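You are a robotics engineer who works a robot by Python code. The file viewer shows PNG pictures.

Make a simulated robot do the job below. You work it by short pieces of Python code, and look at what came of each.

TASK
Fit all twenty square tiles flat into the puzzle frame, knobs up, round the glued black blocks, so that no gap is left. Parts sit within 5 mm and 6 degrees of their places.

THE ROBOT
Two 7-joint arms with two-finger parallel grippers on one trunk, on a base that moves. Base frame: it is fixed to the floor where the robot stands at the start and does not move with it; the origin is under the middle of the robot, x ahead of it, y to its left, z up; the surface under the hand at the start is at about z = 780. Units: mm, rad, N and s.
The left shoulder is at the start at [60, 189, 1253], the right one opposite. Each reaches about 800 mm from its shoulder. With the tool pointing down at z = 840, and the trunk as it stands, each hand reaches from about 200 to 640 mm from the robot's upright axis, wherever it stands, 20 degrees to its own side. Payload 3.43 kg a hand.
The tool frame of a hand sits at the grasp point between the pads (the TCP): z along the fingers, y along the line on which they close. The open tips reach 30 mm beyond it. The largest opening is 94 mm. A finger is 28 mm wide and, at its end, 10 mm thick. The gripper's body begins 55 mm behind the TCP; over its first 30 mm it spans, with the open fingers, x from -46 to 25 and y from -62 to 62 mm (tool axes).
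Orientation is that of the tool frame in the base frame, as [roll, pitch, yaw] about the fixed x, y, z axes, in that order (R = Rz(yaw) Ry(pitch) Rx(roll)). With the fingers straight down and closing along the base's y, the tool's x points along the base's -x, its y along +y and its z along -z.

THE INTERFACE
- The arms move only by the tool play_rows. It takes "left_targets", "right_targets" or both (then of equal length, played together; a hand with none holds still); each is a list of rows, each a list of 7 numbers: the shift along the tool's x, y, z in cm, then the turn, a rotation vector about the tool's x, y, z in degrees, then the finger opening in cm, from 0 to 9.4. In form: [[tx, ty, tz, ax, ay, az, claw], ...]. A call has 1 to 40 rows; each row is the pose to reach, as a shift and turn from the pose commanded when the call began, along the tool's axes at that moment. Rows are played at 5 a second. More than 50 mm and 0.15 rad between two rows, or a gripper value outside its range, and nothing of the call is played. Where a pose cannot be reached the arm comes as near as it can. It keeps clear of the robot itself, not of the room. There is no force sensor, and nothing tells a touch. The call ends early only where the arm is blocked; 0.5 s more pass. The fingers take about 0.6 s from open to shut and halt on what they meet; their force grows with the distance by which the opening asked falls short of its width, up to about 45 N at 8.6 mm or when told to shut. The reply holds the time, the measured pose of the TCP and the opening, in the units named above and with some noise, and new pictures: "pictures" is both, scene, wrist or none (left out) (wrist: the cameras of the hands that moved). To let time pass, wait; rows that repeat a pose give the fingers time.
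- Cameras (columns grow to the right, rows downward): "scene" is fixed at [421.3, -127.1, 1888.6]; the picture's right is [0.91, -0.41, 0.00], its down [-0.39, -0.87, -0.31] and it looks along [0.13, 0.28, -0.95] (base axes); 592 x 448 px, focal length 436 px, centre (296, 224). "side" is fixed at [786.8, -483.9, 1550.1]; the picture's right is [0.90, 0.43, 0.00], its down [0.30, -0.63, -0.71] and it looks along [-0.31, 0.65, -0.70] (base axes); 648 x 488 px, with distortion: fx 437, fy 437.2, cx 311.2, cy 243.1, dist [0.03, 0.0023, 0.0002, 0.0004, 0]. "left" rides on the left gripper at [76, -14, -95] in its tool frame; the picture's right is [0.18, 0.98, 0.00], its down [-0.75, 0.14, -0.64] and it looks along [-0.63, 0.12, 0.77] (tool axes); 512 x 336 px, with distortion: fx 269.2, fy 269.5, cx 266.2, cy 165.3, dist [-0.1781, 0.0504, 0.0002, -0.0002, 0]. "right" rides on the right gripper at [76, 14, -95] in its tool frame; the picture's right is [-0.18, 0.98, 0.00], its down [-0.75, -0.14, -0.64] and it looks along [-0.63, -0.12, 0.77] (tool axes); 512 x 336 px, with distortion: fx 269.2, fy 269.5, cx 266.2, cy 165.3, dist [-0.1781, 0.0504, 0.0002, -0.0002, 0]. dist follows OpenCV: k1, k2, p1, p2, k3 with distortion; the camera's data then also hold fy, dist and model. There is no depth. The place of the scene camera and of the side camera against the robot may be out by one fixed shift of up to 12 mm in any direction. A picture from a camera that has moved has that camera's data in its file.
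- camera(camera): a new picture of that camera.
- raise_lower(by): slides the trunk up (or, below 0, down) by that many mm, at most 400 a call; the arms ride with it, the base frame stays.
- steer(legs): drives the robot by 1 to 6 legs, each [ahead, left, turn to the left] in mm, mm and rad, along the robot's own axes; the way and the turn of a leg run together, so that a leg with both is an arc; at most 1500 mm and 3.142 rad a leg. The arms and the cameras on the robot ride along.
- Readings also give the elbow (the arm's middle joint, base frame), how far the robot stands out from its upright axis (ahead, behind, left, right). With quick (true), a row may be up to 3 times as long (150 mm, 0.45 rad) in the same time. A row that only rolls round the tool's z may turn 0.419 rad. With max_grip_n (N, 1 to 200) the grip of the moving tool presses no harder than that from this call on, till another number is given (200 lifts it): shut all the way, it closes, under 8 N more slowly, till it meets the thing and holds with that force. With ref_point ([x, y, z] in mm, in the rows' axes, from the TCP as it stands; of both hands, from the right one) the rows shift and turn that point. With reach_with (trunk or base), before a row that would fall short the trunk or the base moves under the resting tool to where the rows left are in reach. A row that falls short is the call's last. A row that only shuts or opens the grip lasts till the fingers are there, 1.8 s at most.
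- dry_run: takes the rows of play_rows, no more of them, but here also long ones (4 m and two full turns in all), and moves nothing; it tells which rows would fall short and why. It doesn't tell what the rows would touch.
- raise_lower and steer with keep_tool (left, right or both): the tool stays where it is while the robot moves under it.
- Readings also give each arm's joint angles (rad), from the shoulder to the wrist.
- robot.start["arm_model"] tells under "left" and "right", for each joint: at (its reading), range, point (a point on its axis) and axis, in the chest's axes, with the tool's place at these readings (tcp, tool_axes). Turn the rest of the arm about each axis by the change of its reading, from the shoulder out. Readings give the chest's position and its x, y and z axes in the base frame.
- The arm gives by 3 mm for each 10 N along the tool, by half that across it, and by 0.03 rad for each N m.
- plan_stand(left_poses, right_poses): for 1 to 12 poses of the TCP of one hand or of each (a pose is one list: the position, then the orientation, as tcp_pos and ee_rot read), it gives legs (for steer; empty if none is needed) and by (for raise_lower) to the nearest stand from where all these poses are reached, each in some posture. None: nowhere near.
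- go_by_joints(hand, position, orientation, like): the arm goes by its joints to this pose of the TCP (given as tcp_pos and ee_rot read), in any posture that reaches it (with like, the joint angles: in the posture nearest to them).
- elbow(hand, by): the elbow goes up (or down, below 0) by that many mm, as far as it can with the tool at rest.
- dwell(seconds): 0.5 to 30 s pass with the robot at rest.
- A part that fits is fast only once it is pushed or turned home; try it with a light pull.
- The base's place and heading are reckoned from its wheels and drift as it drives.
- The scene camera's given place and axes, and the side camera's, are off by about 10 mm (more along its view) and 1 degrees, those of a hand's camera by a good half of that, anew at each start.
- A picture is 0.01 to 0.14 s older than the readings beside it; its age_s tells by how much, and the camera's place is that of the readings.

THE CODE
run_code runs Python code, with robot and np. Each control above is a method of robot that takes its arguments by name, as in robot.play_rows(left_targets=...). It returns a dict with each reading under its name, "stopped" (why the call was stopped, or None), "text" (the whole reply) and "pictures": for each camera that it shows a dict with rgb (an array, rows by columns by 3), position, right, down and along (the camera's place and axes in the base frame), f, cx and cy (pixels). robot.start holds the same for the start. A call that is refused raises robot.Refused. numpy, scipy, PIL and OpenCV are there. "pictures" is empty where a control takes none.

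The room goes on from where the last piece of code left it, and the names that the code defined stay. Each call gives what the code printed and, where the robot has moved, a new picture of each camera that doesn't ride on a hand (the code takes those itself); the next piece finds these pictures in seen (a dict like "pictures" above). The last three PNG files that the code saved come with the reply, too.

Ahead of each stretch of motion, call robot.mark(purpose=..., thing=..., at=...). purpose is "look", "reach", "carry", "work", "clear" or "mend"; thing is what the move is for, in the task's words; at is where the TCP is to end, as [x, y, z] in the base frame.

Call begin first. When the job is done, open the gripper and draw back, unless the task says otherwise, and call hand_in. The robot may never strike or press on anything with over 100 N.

Request:
begin()

```text
The code runs in /workdir/runs/start0.
clock: 0.0
left_tcp_pos: [297.3, 458.8, 1161.0]
left_ee_rot: [-3.141, -0.002, -3.14]
left_finger_gap: 94.1
left_joint angles: [0.85, 0.298, 0.12, 1.946, 0.0, 0.777, -0.85]
left_elbow: [152.4, 297.3, 1535.2]
right_tcp_pos: [330.7, -112.0, 1121.3]
right_ee_rot: [-3.139, -0.001, 3.142]
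right_finger_gap: 94.2
right_joint angles: [-0.274, 0.105, 0.312, 2.189, 0.0, 0.536, 0.274]
right_elbow: [165.2, -159.2, 1541.5]
trunk travel left (down, up): [-825.0, 165.0]
robot x, y, heading: [0.5, 0.7, -0.002]
stands out: [382.0, 230.0, 520.0, 269.0]
chest position: [1.4, 1.9, 1252.9]
chest axes: [[1.0, 0.0, -0.0009], [0.0, 1.0, -0.0009], [0.0009, 0.0009, 1.0]]
at 0 s; pictures: scene, side
```

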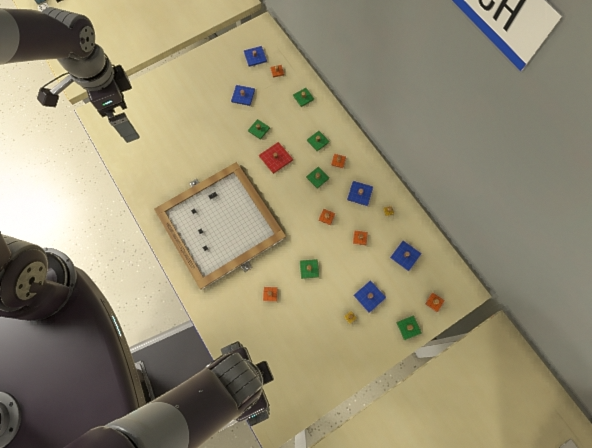

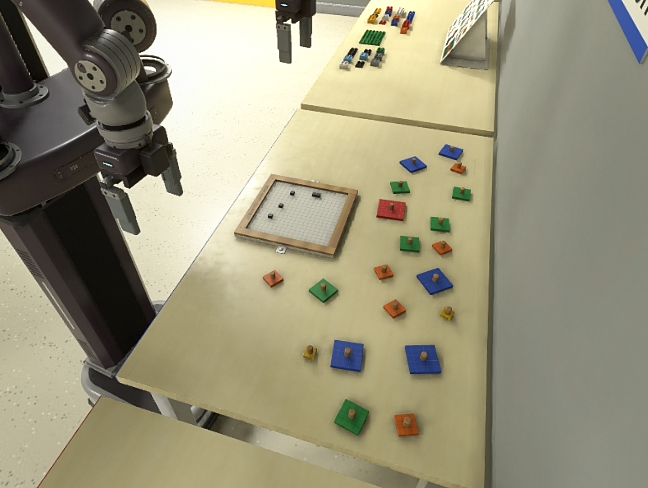

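```python
from PIL import Image
import cv2, json
print(robot.start.keys())
for k,v in robot.start.items():
    if k not in('pictures',): print(k, v)
P=robot.start['pictures']
for k,v in P.items():
    print(k,{a:(b if a!='rgb' else b.shape) for a,b in v.items()})
def save(img,name,box=None,s=3):
    if box is not None: img=img[box[1]:box[3],box[0]:box[2]]
    im=cv2.resize(np.ascontiguousarray(img),None,fx=s,fy=s,interpolation=cv2.INTER_CUBIC)
    Image.fromarray(im).save(name)
save(P['scene']['rgb'],'a.png',(140,140,310,310),6)
save(P['scene']['rgb'],'b.png',(200,20,480,360),4)
save(P['side']['rgb'],'c.png',(220,130,500,450),4)
```

```text
dict_keys(['stopped', 'text', 'clock', 'left_tcp_pos', 'left_ee_rot', 'left_finger_gap', 'left_joint angles', 'left_elbow', 'right_tcp_pos', 'right_ee_rot', 'right_finger_gap', 'right_joint angles', 'right_elbow', 'trunk travel left (down, up)', 'robot x, y, heading', 'stands out', 'chest position', 'chest axes', 'pictures', 'arm_model'])
stopped None
text clock: 0.0
left_tcp_pos: [297.3, 458.8, 1161.0]
left_ee_rot: [-3.141, -0.002, -3.14]
left_finger_gap: 94.1
left_joint angles: [0.85, 0.298, 0.12, 1.946, 0.0, 0.777, -0.85]
left_elbow: [152.4, 297.3, 1535.2]
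right_tcp_pos: [330.7, -112.0, 1121.3]
right_ee_rot: [-3.139, -0.001, 3.142]
right_finger_gap: 94.2
right_joint angles: [-0.274, 0.105, 0.312, 2.189, 0.0, 0.536, 0.274]
right_elbow: [165.2, -159.2, 1541.5]
trunk travel left (down, up): [-825.0, 165.0]
robot x, y, heading: [0.5, 0.7, -0.002]
stands out: [382.0, 230.0, 520.0, 269.0]
chest position: [1.4, 1.9, 1252.9]
chest axes: [[1.0, 0.0, -0.0009], [0.0, 1.0, -0.0009], [0.0009, 0.0009, 1.0]]
clock 0.0
left_tcp_pos [297.3, 458.8, 1161.0]
left_ee_rot [-3.141, -0.002, -3.14]
left_finger_gap 94.1
left_joint angles [0.85, 0.298, 0.12, 1.946, 0.0, 0.777, -0.85]
left_elbow [152.4, 297.3, 1535.2]
right_tcp_pos [330.7, -112.0, 1121.3]
right_ee_rot [-3.139, -0.001, 3.142]
right_finger_gap 94.2
right_joint angles [-0.274, 0.105, 0.312, 2.189, 0.0, 0.536, 0.274]
right_elbow [165.2, -159.2, 1541.5]
trunk travel left (down, up) [-825.0, 165.0]
robot x, y, heading [0.5, 0.7, -0.002]
stands out [382.0, 230.0, 520.0, 269.0]
chest position [1.4, 1.9, 1252.9]
chest axes [[1.0, 0.0, -0.0009], [0.0, 1.0, -0.0009], [0.0009, 0.0009, 1.0]]
arm_model {'left': {'at': [0.84998, 0.29863, 0.11973, 1.94622, 0.0, 0.77702, -0.84998], 'range': [[-2.25147, 2.25147], [-0.31416, 2.70526], [-0.45379, 1.65806], [0.03491, 2.56563], [-2.86234, 2.86234], [-2.00713, 0.95993], [-3.00197, 3.00197]], 'point': [[59.0, 187.8, -99.4], [58.9, 187.7, 0.6], [89.6, 222.6, 152.4], [153.0, 294.8, 283.5], [209.4, 359.0, 246.2], [294.6, 456.0, 115.3], [294.7, 456.0, 45.3]], 'axis': [[-0.0009, -0.0009, 1.0], [-0.7512, 0.66, 0.0], [-0.7512, 0.66, 0.0], [-0.7512, 0.66, 0.0], [-0.4634, -0.5274, 0.7121], [-0.7512, 0.6601, 0.0], [-0.0008, -0.001, 1.0]], 'slides': [False, False, False, False, False, False, False], 'tcp': [294.8, 456.2, -89.7], 'tool_axes': [[-1.0, 0.0, -0.0008], [0.0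, 1.0, 0.001], [0.0008, 0.001, -1.0]]}, 'right': {'at': [-0.27332, 0.10489, 0.31189, 2.18812, -0.00017, 0.53669, 0.27314], 'range': [[-2.25147, 2.25147], [-0.31416, 2.70526], [-0.45379, 1.65806], [0.03491, 2.56563], [-2.86234, 2.86234], [-2.00713, 0.95993], [-3.00197, 3.00197]], 'point': [[59.0, -189.9, -99.7], [58.9, -190.0, 0.3], [74.8, -185.6, 158.2], [167.1, -159.9, 289.4], [238.4, -139.8, 232.8], [329.1, -114.3, 74.9], [329.2, -114.3, 4.9]], 'axis': [[0.0009, 0.0009, -1.0], [-0.2699, 0.9629, 0.0007], [-0.2699, 0.9629, 0.0007], [-0.2699, 0.9629, 0.0007], [0.493, 0.1387, -0.8589], [-0.2699, 0.9629, 0.0006], [0.0008, 0.0009, -1.0]], 'slides': [False, False, False, False, False, False, False], 'tcp': [329.3, -114.1, -130.1], 'tool_axes': [[-1.0, -0.0001, -0.0008], [-0.0001, 1.0, 0.0009], [0.0008, 0.0009, -1.0]]}}
scene {'position': array([ 421.3, -127.1, 1888.6]), 'right': array([ 0.9112, -0.412 ,  0.    ]), 'down': array([-0.3921, -0.8673, -0.3065]), 'along': array([ 0.1263,  0.2793, -0.9519]), 'f': 436.3, 'cx': 296.0, 'cy': 224.0, 'age_s': 0.1, 'rgb': (448, 592, 3)}
right {'position': array([ 257.3,  -97.2, 1216.1]), 'right': array([1.846e-01, 9.828e-01, 8.000e-04]), 'down': array([ 0.7538, -0.1421,  0.6415]), 'along': array([ 0.6306, -0.1178, -0.7672]), 'f': 269.2, 'cx': 266.2, 'cy': 165.3, 'fy': 269.5, 'dist': array([-0.1781,  0.0504,  0.0002, -0.0002,  0.    ]), 'model': 'radial', 'age_s': 0.087, 'rgb': (336, 512, 3)}
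left {'position': array([ 221.3,  444.2, 1256.6]), 'right': array([-0.1833,  0.9831, -0.0011]), 'down': array([0.7538, 0.1412, 0.6417]), 'along': array([ 0.6311,  0.1168, -0.767 ]), 'f': 269.2, 'cx': 266.2, 'cy': 165.3, 'fy': 269.5, 'dist': array([-0.1781,  0.0504,  0.0002, -0.0002,  0.    ]), 'model': 'radial', 'age_s': 0.113, 'rgb': (336, 512, 3)}
side {'position': array([ 786.8, -483.9, 1550.1]), 'right': array([0.9031, 0.4294, 0.    ]), 'down': array([ 0.3002, -0.6314, -0.715 ]), 'along': array([-0.307 ,  0.6457, -0.6991]), 'f': 437.0, 'cx': 311.2, 'cy': 243.1, 'fy': 437.2, 'dist': array([0.03  , 0.0023, 0.0002, 0.0004, 0.    ]), 'model': 'radial', 'age_s': 0.112, 'rgb': (488, 648, 3)}
at 0 s; pictures: a.png, b.png, c.png
```

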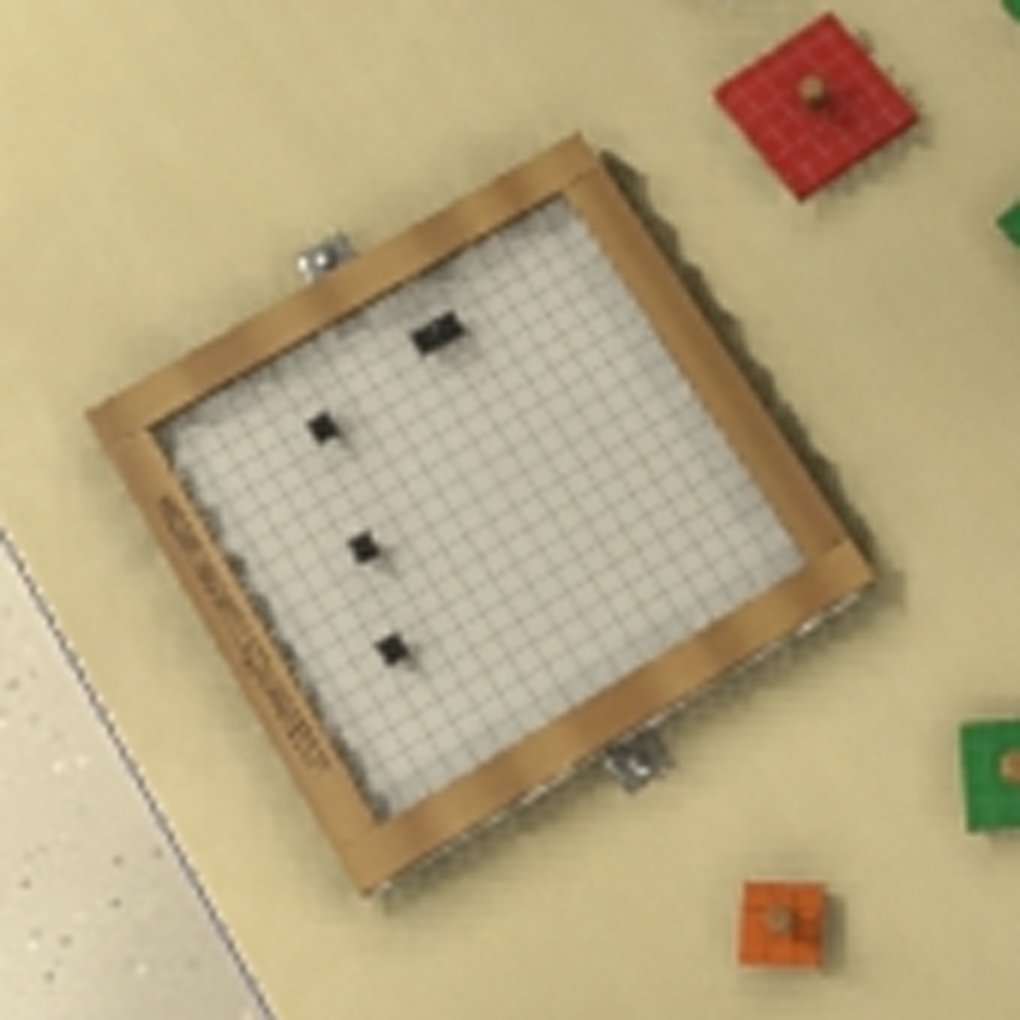

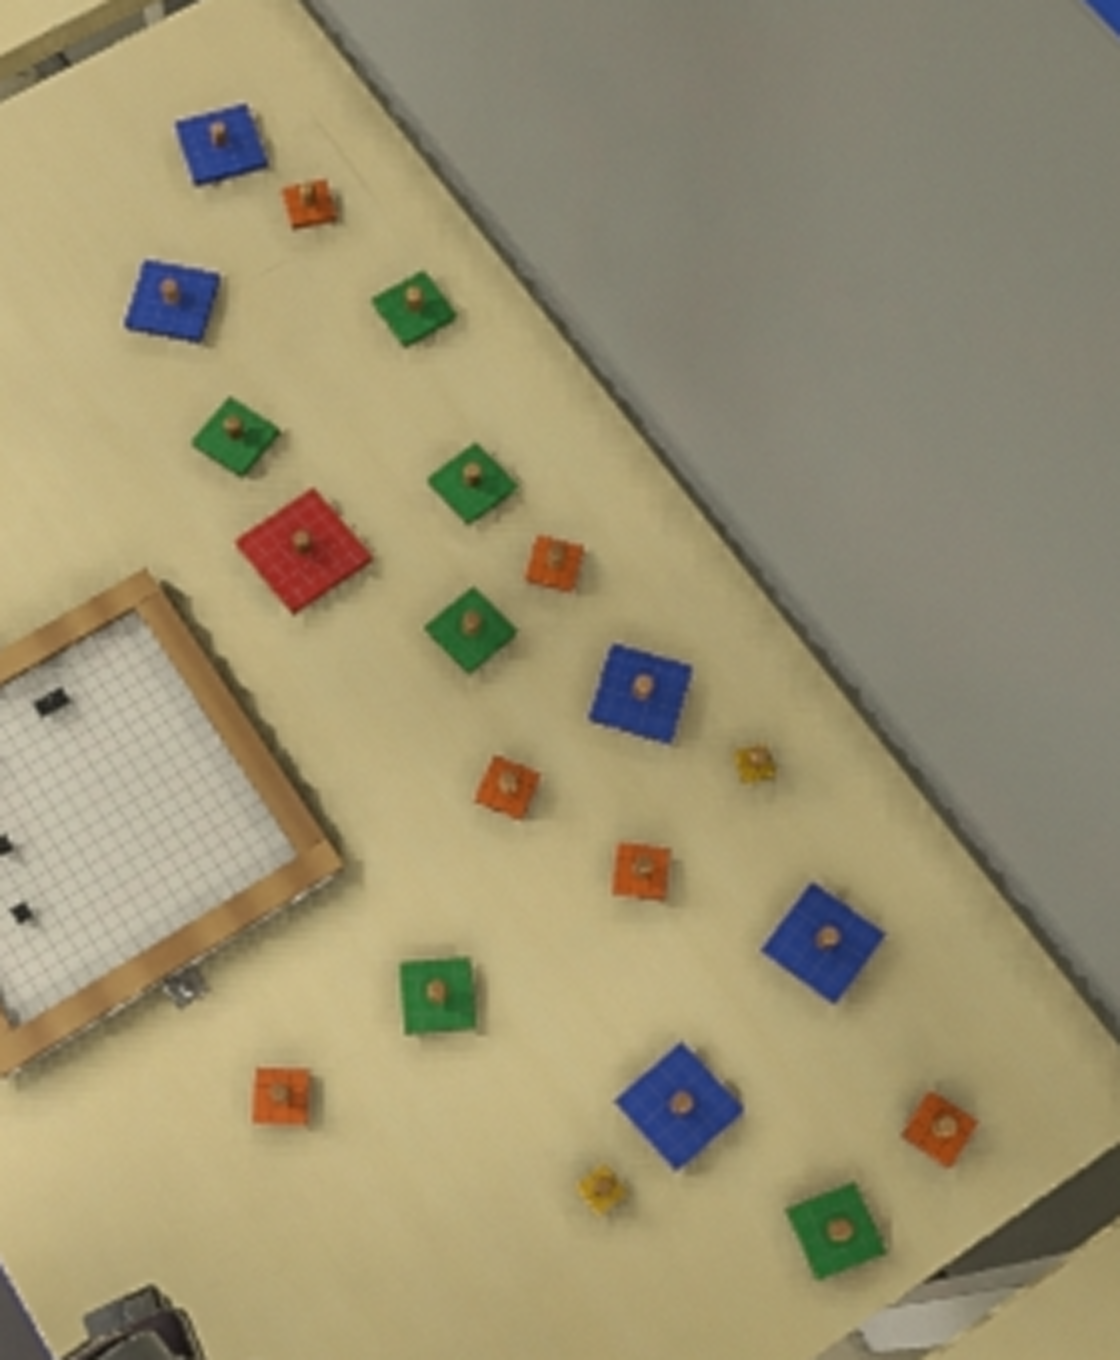

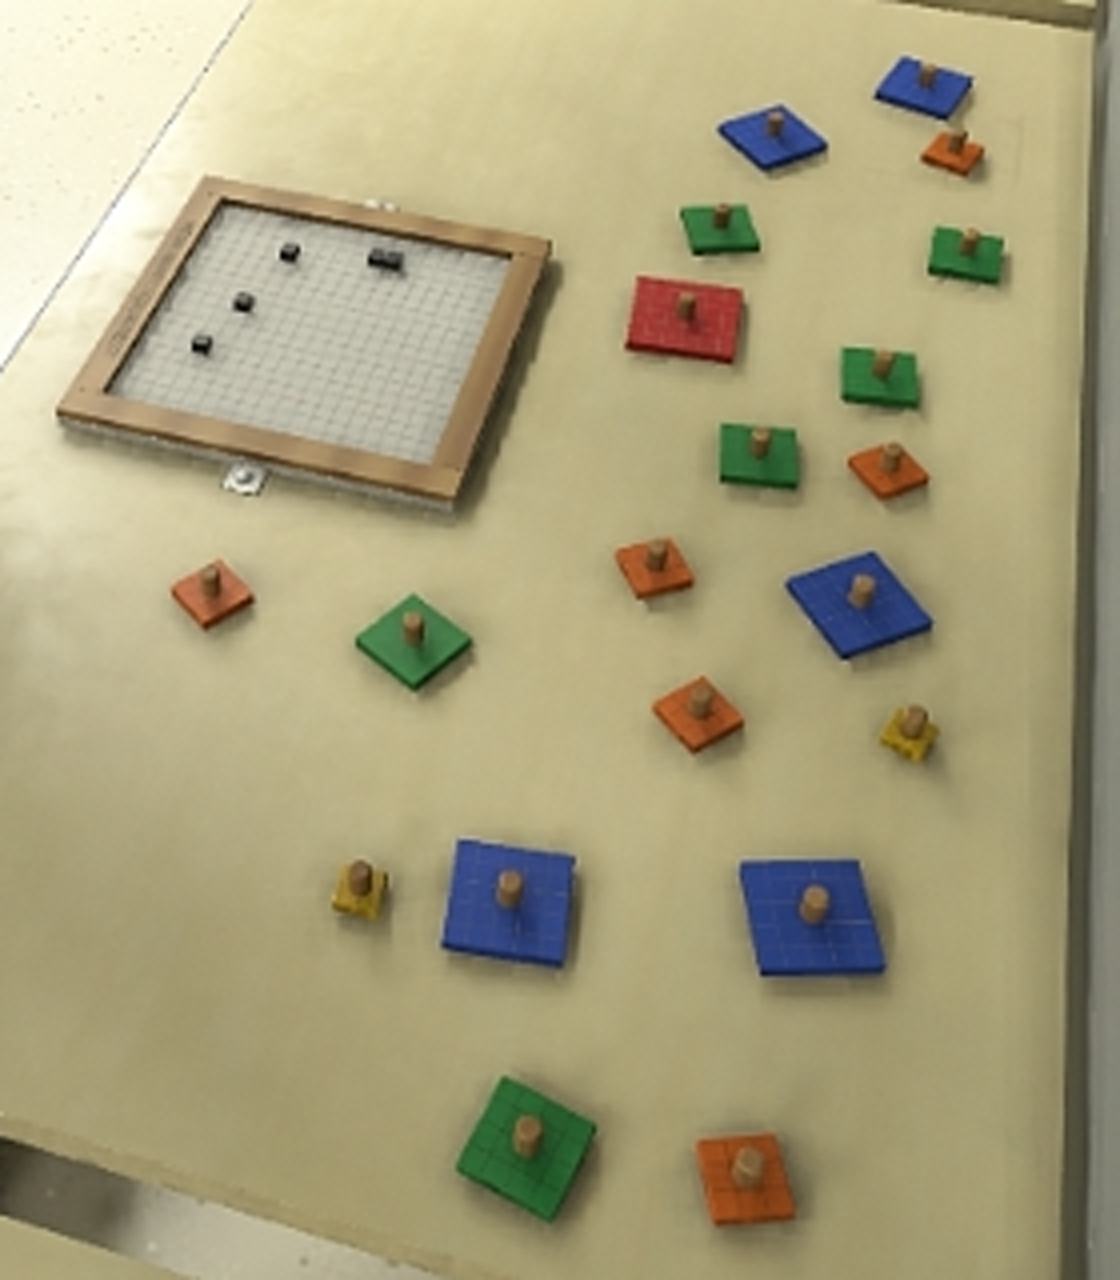

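```python
def grab(name,n=6):
    L=[]
    for i in range(n):
        r=robot.camera(camera=name); p=r['pictures'][name]; L.append(p['rgb'].astype(np.float32))
    p=dict(p); p['rgb']=np.clip(np.mean(L,0)+.5,0,255).astype(np.uint8); p['rf']=np.mean(L,0)
    return p
S0={k:grab(k,8) for k in ['scene','side','left','right']}
def proj(c,X):
    X=np.asarray(X,float); d=X-c['position']
    x=d@c['right']/(d@c['along']); y=d@c['down']/(d@c['along'])
    if 'dist' in c:
        k1,k2,p1,p2,k3=c['dist']; r2=x*x+y*y; g=1+k1*r2+k2*r2**2+k3*r2**3
        x,y=x*g+2*p1*x*y+p2*(r2+2*x*x), y*g+p1*(r2+2*y*y)+2*p2*x*y
    return np.stack([c['cx']+c['f']*x,c['cy']+c.get('fy',c['f'])*y],-1)
def ray(c,uv):
    uv=np.asarray(uv,float)
    xd=(uv[...,0]-c['cx'])/c['f']; yd=(uv[...,1]-c['cy'])/c.get('fy',c['f']); x,y=xd,yd
    if 'dist' in c:
        k1,k2,p1,p2,k3=c['dist']
        for i in range(30):
            r2=x*x+y*y; g=1+k1*r2+k2*r2**2+k3*r2**3
            x,y=(xd-(2*p1*x*y+p2*(r2+2*x*x)))/g,(yd-(p1*(r2+2*y*y)+2*p2*x*y))/g
    return x[...,None]*c['right']+y[...,None]*c['down']+c['along']
def onz(c,uv,z):
    d=ray(c,uv); t=(z-c['position'][2])/d[...,2]
    return c['position']+t[...,None]*d
def ortho(c,x0,x1,y0,y1,z,s):
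    # picture: up = +x, left = +y
    xs=x1-(np.arange(int((x1-x0)*s))+.5)/s; ys=y1-(np.arange(int((y1-y0)*s))+.5)/s
    X,Y=np.meshgrid(xs,ys,indexing='ij')
    uv=proj(c,np.stack([X,Y,np.full_like(X,z)],-1)).astype(np.float32)
    return cv2.remap(c['rgb'],uv[...,0],uv[...,1],cv2.INTER_CUBIC)
o1=ortho(S0['scene'],200,900,-350,700,785,1.2); o2=ortho(S0['side'],200,900,-350,700,785,1.2)
Image.fromarray(np.vstack([o1,o2])).save('a.png')
save(S0['right']['rgb'],'b.png',None,2);save(S0['left']['rgb'],'c.png',None,2)
```

```text
at 0 s; pictures: a.png, b.png, c.png
```

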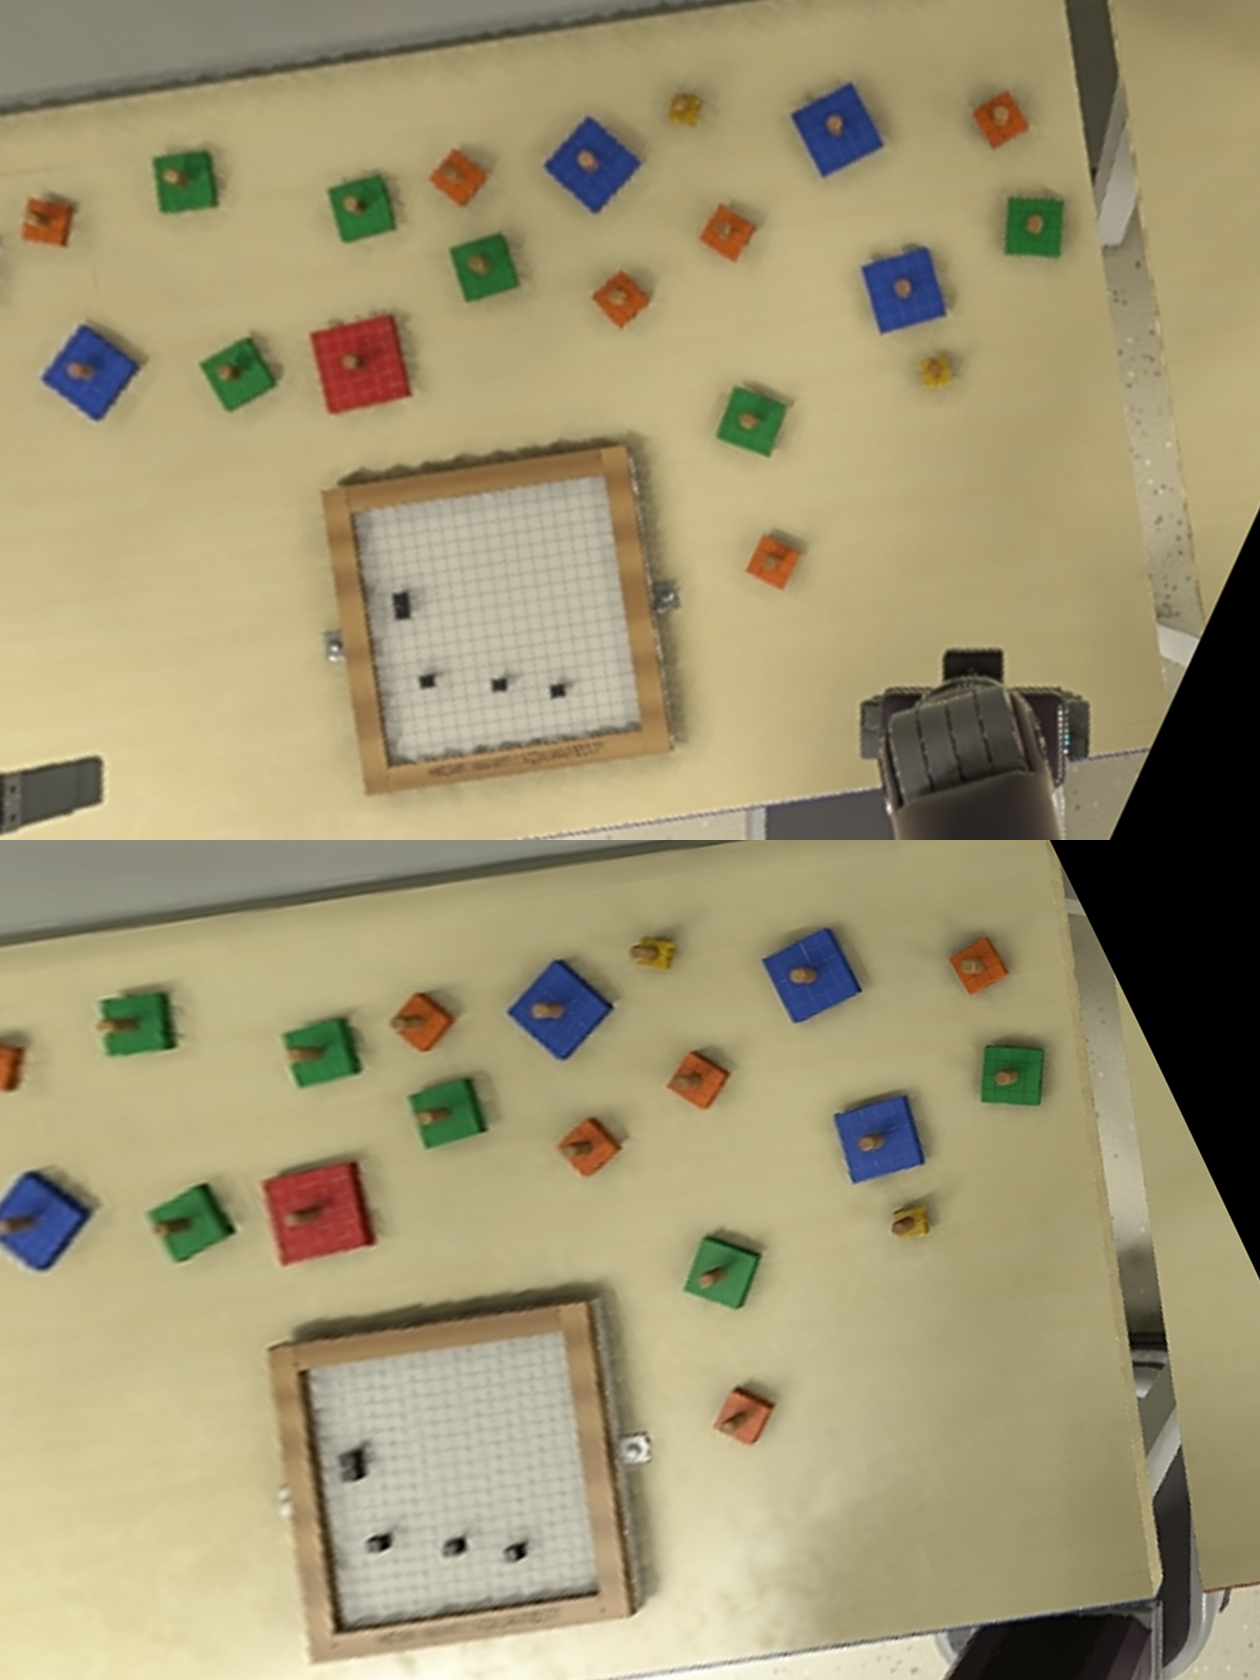

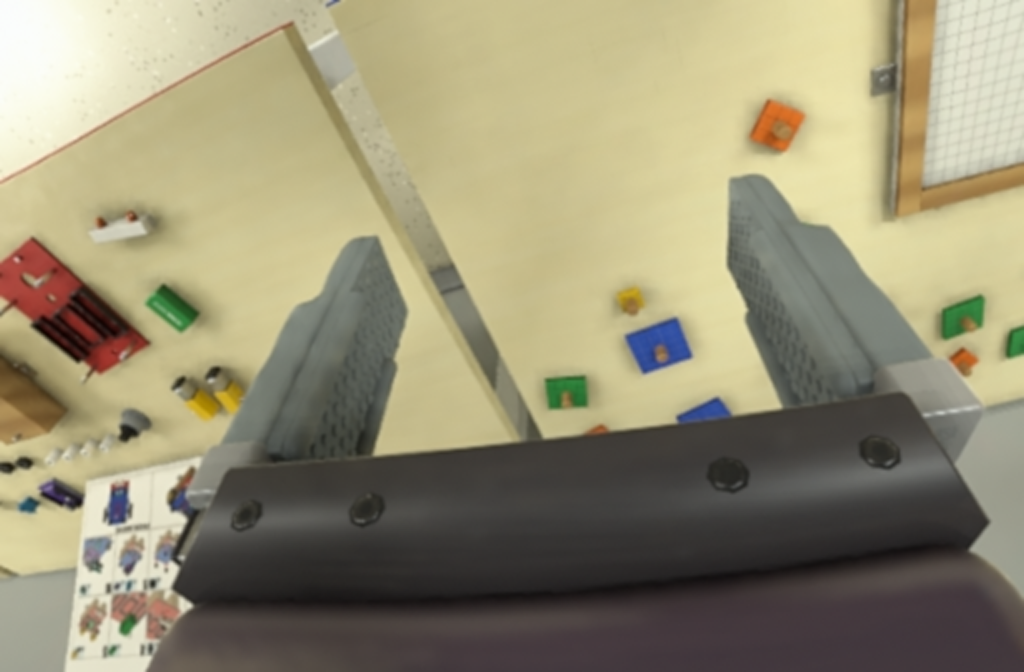

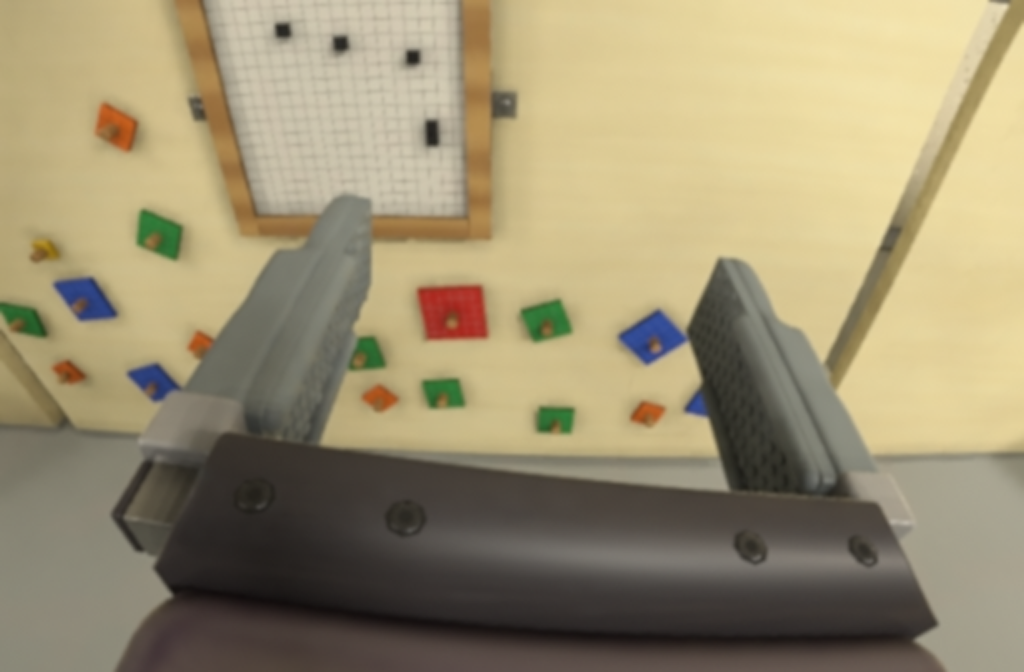

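```python
o1=ortho(S0['scene'],225,545,125,445,785,3.5); o2=ortho(S0['side'],205,525,155,475,785,3.5); o3=ortho(S0['left'],225,545,125,445,785,3.5)
Image.fromarray(o1).save('a.png');Image.fromarray(o2).save('b.png');Image.fromarray(o3).save('c.png')
```

```text
at 0 s; pictures: a.png, b.png, c.png
```

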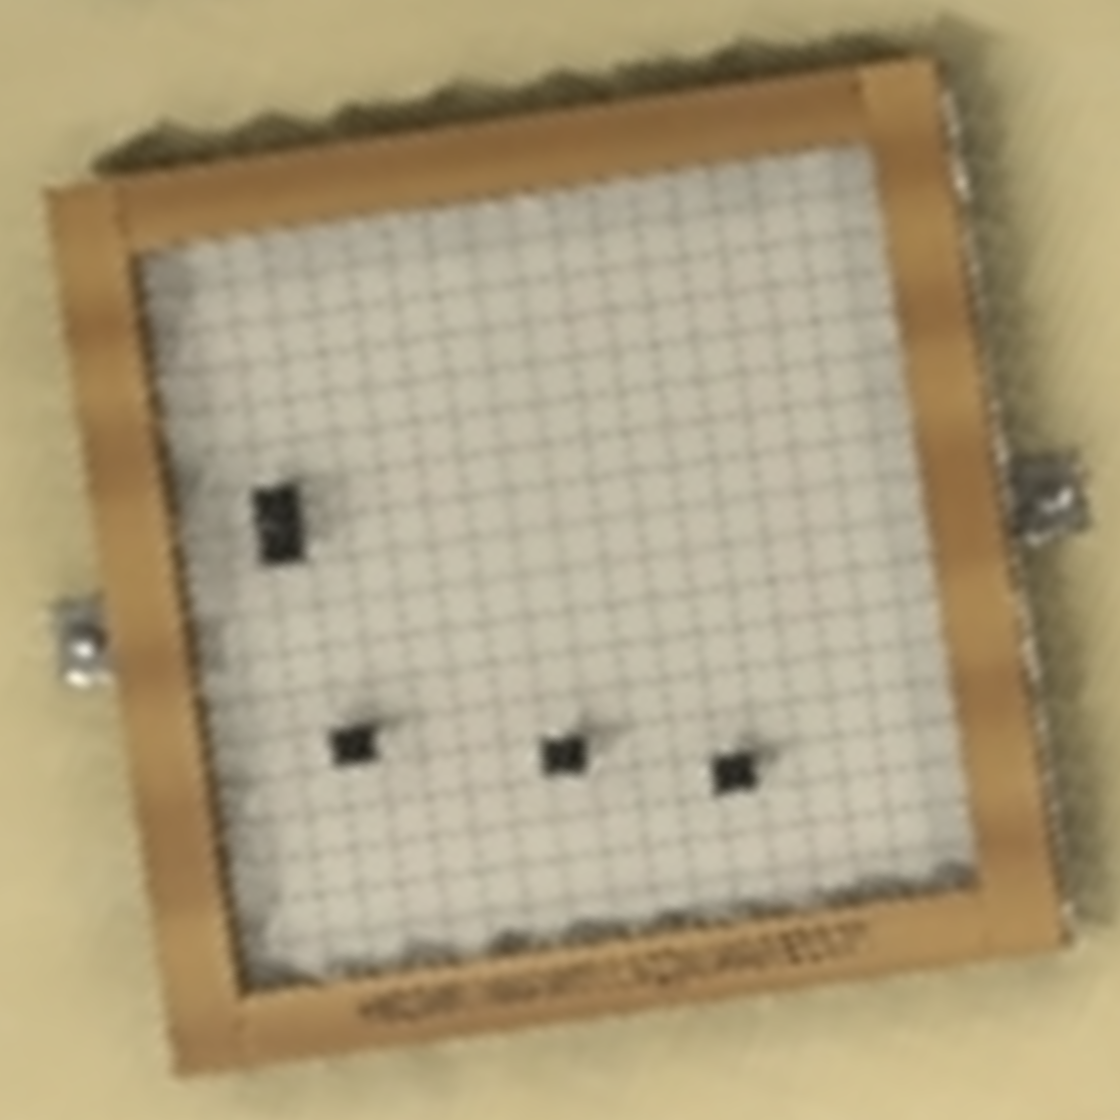

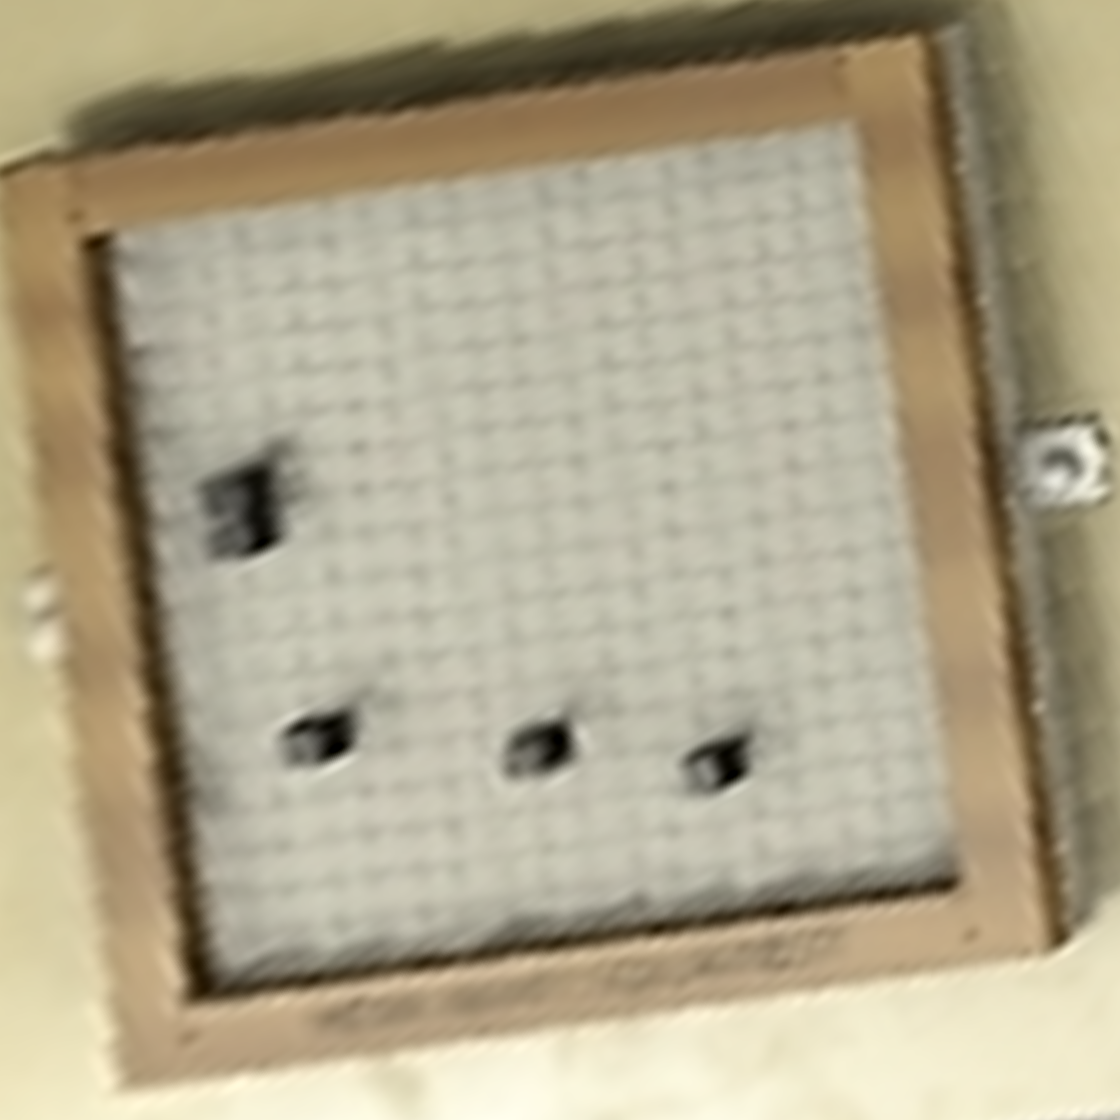

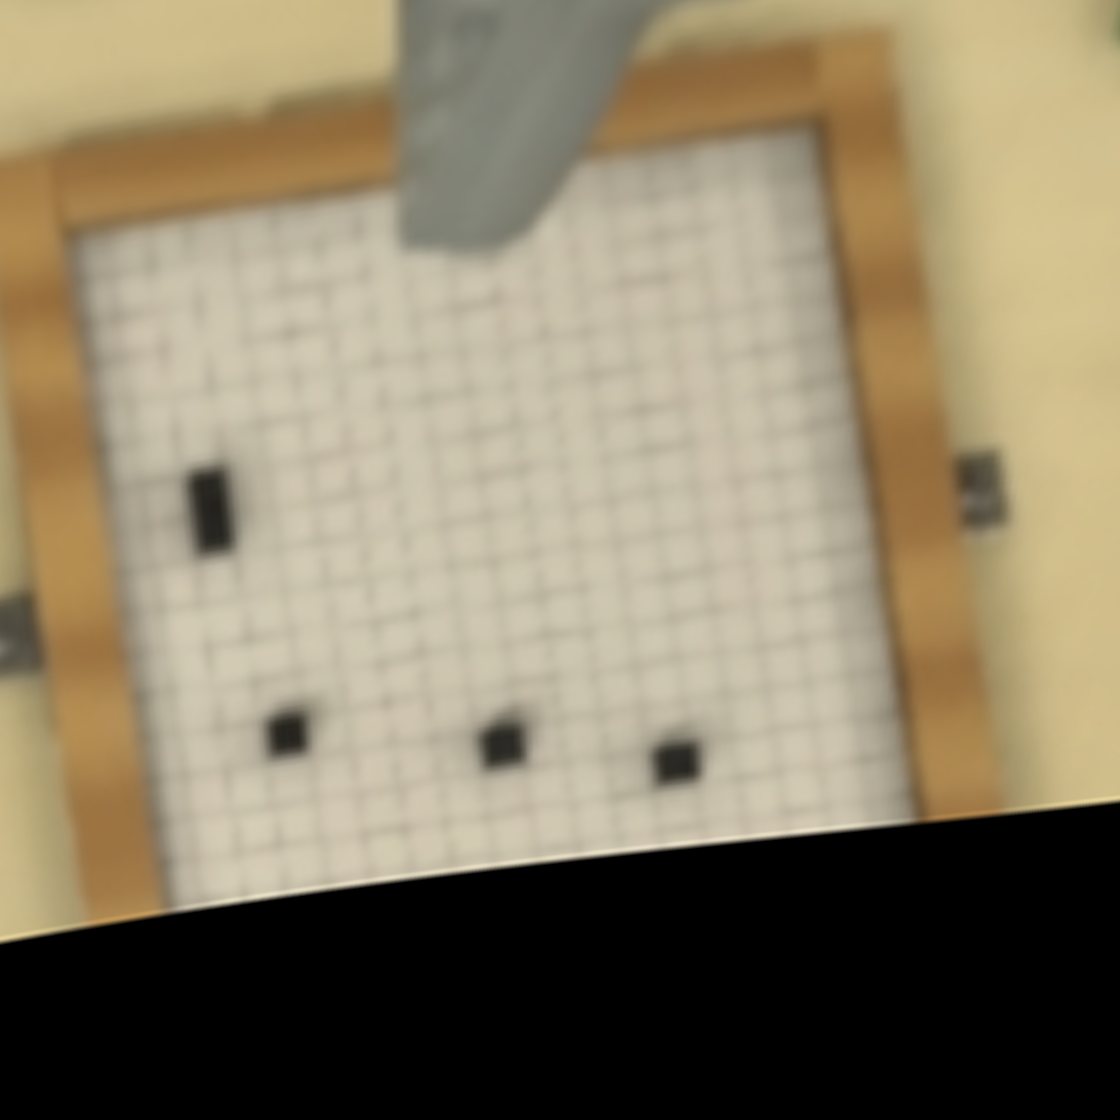

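```python
N=18
blocks=[(6,2),(7,2),(12,3),(13,8),(14,12)]
def solve():
    G=np.zeros((N,N),bool)
    for b in blocks:G[b]=True
    cnt={6:1,5:5,4:6,3:6,2:2}; sols=[];cur=[]
    def rec():
        idx=np.argmin(G)
        r,c=divmod(idx,N)
        if G[r,c]: sols.append(list(cur));return
        for s in cnt:
            if cnt[s] and r+s<=N and c+s<=N and not G[r:r+s,c:c+s].any():
                G[r:r+s,c:c+s]=True;cnt[s]-=1;cur.append((s,int(r),int(c)))
                rec()
                G[r:r+s,c:c+s]=False;cnt[s]+=1;cur.pop()
    rec();return sols
sols=solve();print(len(sols))
for so in sols:
    print(so)
    G=[['#']*N for _ in range(N)]
    for k,(s,r,c) in enumerate(so):
        for i in range(s):
            for j in range(s):G[r+i][c+j]=chr(97+k)
    print('\n'.join(' '.join(g) for g in G))
```

```text
1
[(3, 0, 0), (4, 0, 3), (6, 0, 7), (5, 0, 13), (3, 3, 0), (4, 4, 3), (5, 5, 13), (2, 6, 0), (2, 6, 7), (4, 6, 9), (4, 8, 0), (5, 8, 4), (4, 10, 9), (5, 10, 13), (3, 12, 0), (5, 13, 3), (4, 14, 8), (3, 15, 0), (3, 15, 12), (3, 15, 15)]
a a a b b b b c c c c c c d d d d d
a a a b b b b c c c c c c d d d d d
a a a b b b b c c c c c c d d d d d
e e e b b b b c c c c c c d d d d d
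e e e f f f f c c c c c c d d d d d
e e e f f f f c c c c c c g g g g g
h h # f f f f i i j j j j g g g g g
h h # f f f f i i j j j j g g g g g
k k k k l l l l l j j j j g g g g g
k k k k l l l l l j j j j g g g g g
k k k k l l l l l m m m m n n n n n
k k k k l l l l l m m m m n n n n n
o o o # l l l l l m m m m n n n n n
o o o p p p p p # m m m m n n n n n
o o o p p p p p q q q q # n n n n n
r r r p p p p p q q q q s s s t t t
r r r p p p p p q q q q s s s t t t
r r r p p p p p q q q q s s s t t t
at 0 s; pictures: none, as the robot has not moved
```

```python
from scipy.optimize import least_squares
from scipy.spatial.transform import Rotation as Rot
from scipy import ndimage as ndi
SOL=sols[0]
COL={6:'red',5:'blue',4:'green',3:'orange',2:'yellow'}
# rough pixel centres in scene picture
T0=[(5,255.5,56),(3,277.5,71),(5,243,95),(4,303.5,97),(4,259,129),(4,318,141),(6,276,157.5),(3,339,161),(4,318,177.5),(5,360,193),(2,389,211),(3,327,217),(3,360.5,238),(5,406,256),(4,309.5,269),(3,270.5,294),(5,370,296.5),(3,435,302),(2,350.5,317.5),(4,409,327.5)]
for k in S0:
    hsv=cv2.cvtColor(S0[k]['rgb'],cv2.COLOR_RGB2HSV)
    print(k)
    if k=='scene':
        for s,u,v in T0: print(s,onz(S0[k],[u,v],790).round(0),S0[k]['rgb'][int(v)+3,int(u)-2],hsv[int(v)+3,int(u)-2])
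save(S0['side']['rgb'],'a.png',(0,100,300,488),3)
save(S0['scene']['rgb'],'b.png',(0,200,330,448),3)
```

```text
scene
5 [675. 731. 790.] [ 45  67 133] [112 169 133]
3 [714. 655. 790.] [161  79  30] [ 11 207 161]
5 [589. 620. 790.] [ 44  65 131] [113 169 131]
4 [747. 541. 790.] [ 46 107  52] [ 63 145 107]
4 [588. 497. 790.] [ 51 112  56] [ 62 139 112]
4 [725. 394. 790.] [ 47 110  53] [ 63 146 110]
6 [596. 395. 790.] [148  44  36] [  2 193 148]
3 [751. 313. 790.] [160  77  27] [ 11 212 160]
4 [677. 292. 790.] [43 95 44] [ 61 140  95]
5 [761. 204. 790.] [ 38  56 112] [113 168 112]
2 [808. 126. 790.] [144 114  34] [ 22 195 144]
3 [650. 179. 790.] [166  81  30] [ 11 209 166]
3 [705.  91. 790.] [175  84  30] [ 11 211 175]
5 [790.  -1. 790.] [ 37  55 111] [113 170 111]
4 [549.  71. 790.] [ 53 113  56] [ 62 135 113]
3 [432.  53. 790.] [177  88  36] [ 11 203 177]
5 [658. -56. 790.] [ 45  57 108] [114 149 108]
3 [ 799. -135.  790.] [148  69  20] [ 11 221 148]
2 [590. -82. 790.] [159 127  37] [ 22 196 159]
4 [ 710. -163.  790.] [48 87 37] [ 53 147  87]
side
left
right
at 0 s; pictures: a.png, b.png
```

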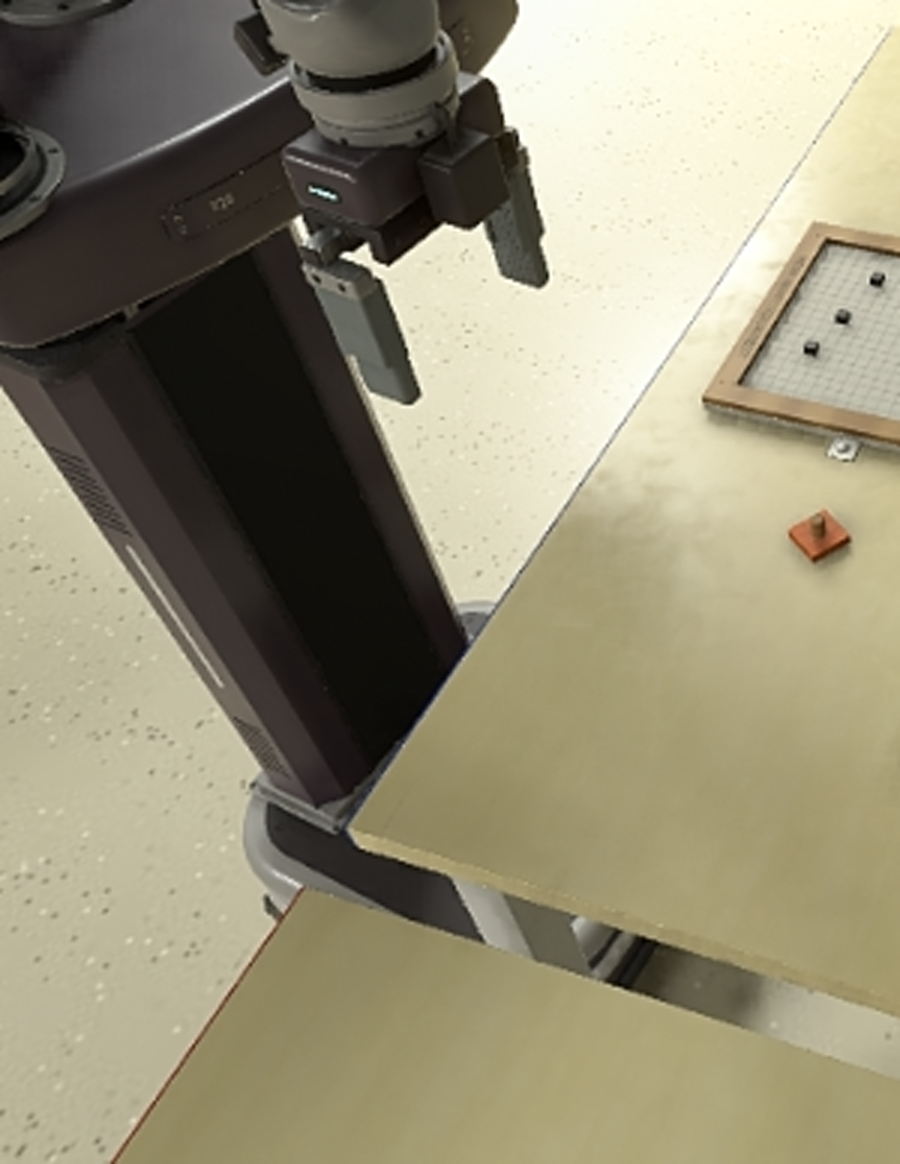

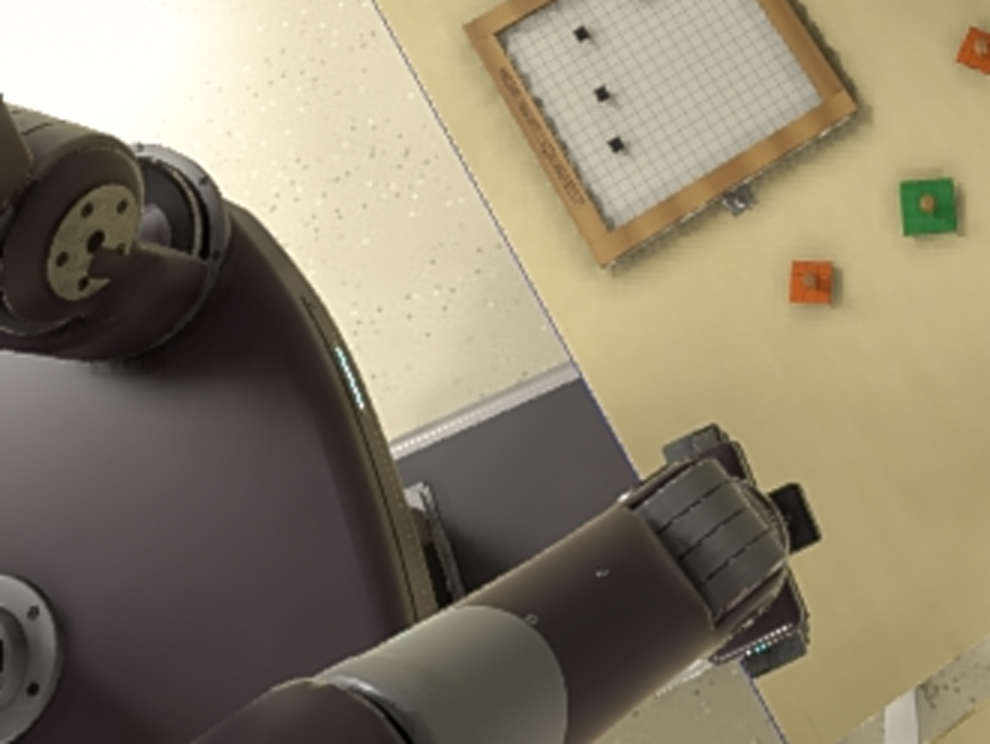

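```python
def cmask(img,s):
    hsv=cv2.cvtColor(img,cv2.COLOR_RGB2HSV).astype(int);H,Sa,V=hsv[...,0],hsv[...,1],hsv[...,2]
    if s==5: return (H>100)&(H<130)&(Sa>70)
    if s==4: return (H>45)&(H<85)&(Sa>80)
    if s==6: return ((H<5)|(H>170))&(Sa>120)
    if s==3: return (H>=5)&(H<15)&(Sa>150)
    if s==2: return (H>=17)&(H<30)&(Sa>160)
def blobs(img,s,amin=12):
    m=cmask(img,s).astype(np.uint8)
    m=cv2.morphologyEx(m,cv2.MORPH_CLOSE,np.ones((3,3),np.uint8))
    cs,_=cv2.findContours(m,cv2.RETR_EXTERNAL,cv2.CHAIN_APPROX_NONE);out=[]
    for c in cs:
        h=cv2.convexHull(c);M=cv2.moments(h)
        if M['m00']>amin: out.append((np.array([M['m10']/M['m00'],M['m01']/M['m00']]),M['m00'],h[:,0,:].astype(float)))
    return out
tiles=[dict(s=s,p=onz(S0['scene'],[u,v],790)[:2]) for s,u,v in T0]
obs=[]
off={'scene':[0,0,0],'side':[-8,32,0],'left':[3,17,0],'right':[0,10,0]}
for k,c in S0.items():
    for i,t in enumerate(tiles):
        uv=proj(c,np.r_[t['p'],790]+off[k]);B=blobs(c['rgb'],t['s'])
        if not B: continue
        b=min(B,key=lambda b:np.linalg.norm(b[0]-uv));d=np.linalg.norm(b[0]-uv)
        if d<14:
            q=onz(c,b[2],790)[:,:2].astype(np.float32);(cx,cy),(w,h),a=cv2.minAreaRect(q)
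            print(k,i,t['s'],round(d,1),(np.array([cx,cy])-t['p']).round(1),round(w,1),round(h,1),round((a+45)%90-45))
            if k=='scene':t['a']=np.radians((a+45)%90-45)
            obs.append((k,i,b[0],w,h))
```

```text
scene 0 5 0.7 [-1.3  1.7] 57.9 55.7 -7
scene 1 3 0.6 [-0.8  1.5] 35.7 33.3 -8
scene 2 5 0.3 [-0.2  1.2] 57.0 56.5 -36
scene 3 4 0.5 [-0.6  0.7] 45.5 45.7 9
scene 4 4 0.6 [-1.1  1.3] 44.9 45.8 29
scene 5 4 0.7 [0.5 2.2] 44.6 45.7 17
scene 6 6 0.6 [-0.8  1.6] 65.0 64.2 13
scene 7 3 0.9 [-1.4  2.2] 35.7 34.5 -40
scene 8 4 0.8 [-1.6  2. ] 44.9 45.1 18
scene 9 5 0.3 [-0.3  0.7] 56.8 55.9 -42
scene 10 2 1.0 [-0.6  1.9] 19.8 23.7 -24
scene 11 3 0.8 [-0.6  2.2] 35.8 34.3 41
scene 12 3 0.9 [-1.7  2.5] 35.6 34.0 -27
scene 13 5 0.9 [-0.2  2.6] 57.6 55.9 27
scene 14 4 0.7 [-0.6  1.8] 44.3 46.0 -24
scene 15 3 0.8 [-0.7  1.8] 32.7 35.1 -24
scene 16 5 0.7 [-0.9  1.8] 57.0 56.3 16
scene 17 3 0.6 [-1.1  1.3] 35.5 35.2 30
scene 18 2 0.8 [-0.6  1.6] 21.3 20.4 19
scene 19 4 0.6 [-0.8  1. ] 44.9 46.2 -3
side 0 5 3.3 [-3.6 47.3] 65.3 58.9 -7
side 1 3 3.0 [-1.8 42.4] 40.0 35.5 -8
side 2 5 2.2 [-4.6 41.8] 62.4 64.3 -39
side 3 4 3.0 [-0.6 37.5] 47.8 54.7 7
side 4 4 1.5 [-5.2 36.8] 48.5 47.0 25
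side 5 4 2.6 [-1.5 32. ] 48.2 54.0 14
side 6 6 1.2 [-5.3 33.2] 66.9 71.0 12
side 7 3 2.4 [-3.6 29. ] 39.4 38.8 -39
side 8 4 1.9 [-3.3 29.3] 46.3 52.7 17
side 9 5 3.6 [-2.7 24. ] 61.3 62.1 -42
side 10 2 4.4 [-2.8 23.3] 30.9 23.2 -7
side 11 3 2.4 [-5.6 25.7] 37.7 38.8 -45
side 12 3 3.8 [-4.5 22.6] 38.4 36.3 -34
side 13 5 6.0 [-3.1 21.1] 59.7 61.5 26
side 14 4 3.3 [-7.8 23.3] 49.9 49.0 -20
side 15 3 4.7 [-8.9 21.4] 34.0 35.1 -29
side 16 5 6.1 [-5.7 19.6] 58.8 61.6 15
side 17 3 9.0 [-4.4 16.6] 36.7 37.0 29
side 18 2 6.2 [-6.2 19.4] 22.1 26.4 10
side 19 4 8.9 [-5.6 16.3] 49.6 48.0 -3
left 0 5 3.0 [13.  16.3] 38.1 21.3 23
left 1 3 6.2 [ 1.7 34.2] 36.5 37.0 -10
left 2 5 6.7 [ 1.  32.8] 58.7 57.0 -36
left 3 4 5.3 [ 1.9 31.3] 44.2 44.8 10
left 4 4 6.0 [ 0.4 30.2] 47.2 45.4 30
left 5 4 4.9 [ 0.7 29. ] 43.8 46.4 11
left 6 6 5.5 [-1.1 28.2] 64.5 64.6 12
left 7 3 4.6 [ 0.6 28.7] 35.4 38.8 -40
left 8 4 8.3 [-2.3 35.7] 46.1 29.8 17
left 12 3 2.9 [-4.4 22.2] 20.4 38.8 -35
left 13 5 2.5 [-2.9 27.7] 54.0 59.3 33
left 14 4 3.9 [-1.6 26.6] 46.0 48.4 -20
left 15 3 4.7 [-2.1 26.8] 35.9 37.7 -26
left 16 5 3.3 [-1.7 26.9] 56.6 59.3 16
left 17 3 2.6 [-1.3 26.5] 34.5 40.5 28
left 18 2 3.9 [-2.1 27.9] 21.2 26.7 14
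left 19 4 3.0 [-2.7 25.1] 51.2 47.5 -6
right 5 4 2.8 [10.8 16.6] 57.2 19.9 24
right 7 3 9.2 [-2.  33.1] 41.7 21.2 -38
right 8 4 7.1 [ 0.5 28. ] 52.5 48.5 18
right 13 5 7.2 [-21.2  18.3] 62.1 33.4 0
right 15 3 7.7 [-3.5 21.8] 36.2 34.9 -27
right 16 5 5.7 [-4.3 21.3] 60.7 57.1 16
right 18 2 6.1 [-5.4 21.2] 22.0 20.9 13
right 19 4 5.0 [-5.5 20.9] 46.1 51.3 -4
at 0 s; pictures: none, as the robot has not moved
```

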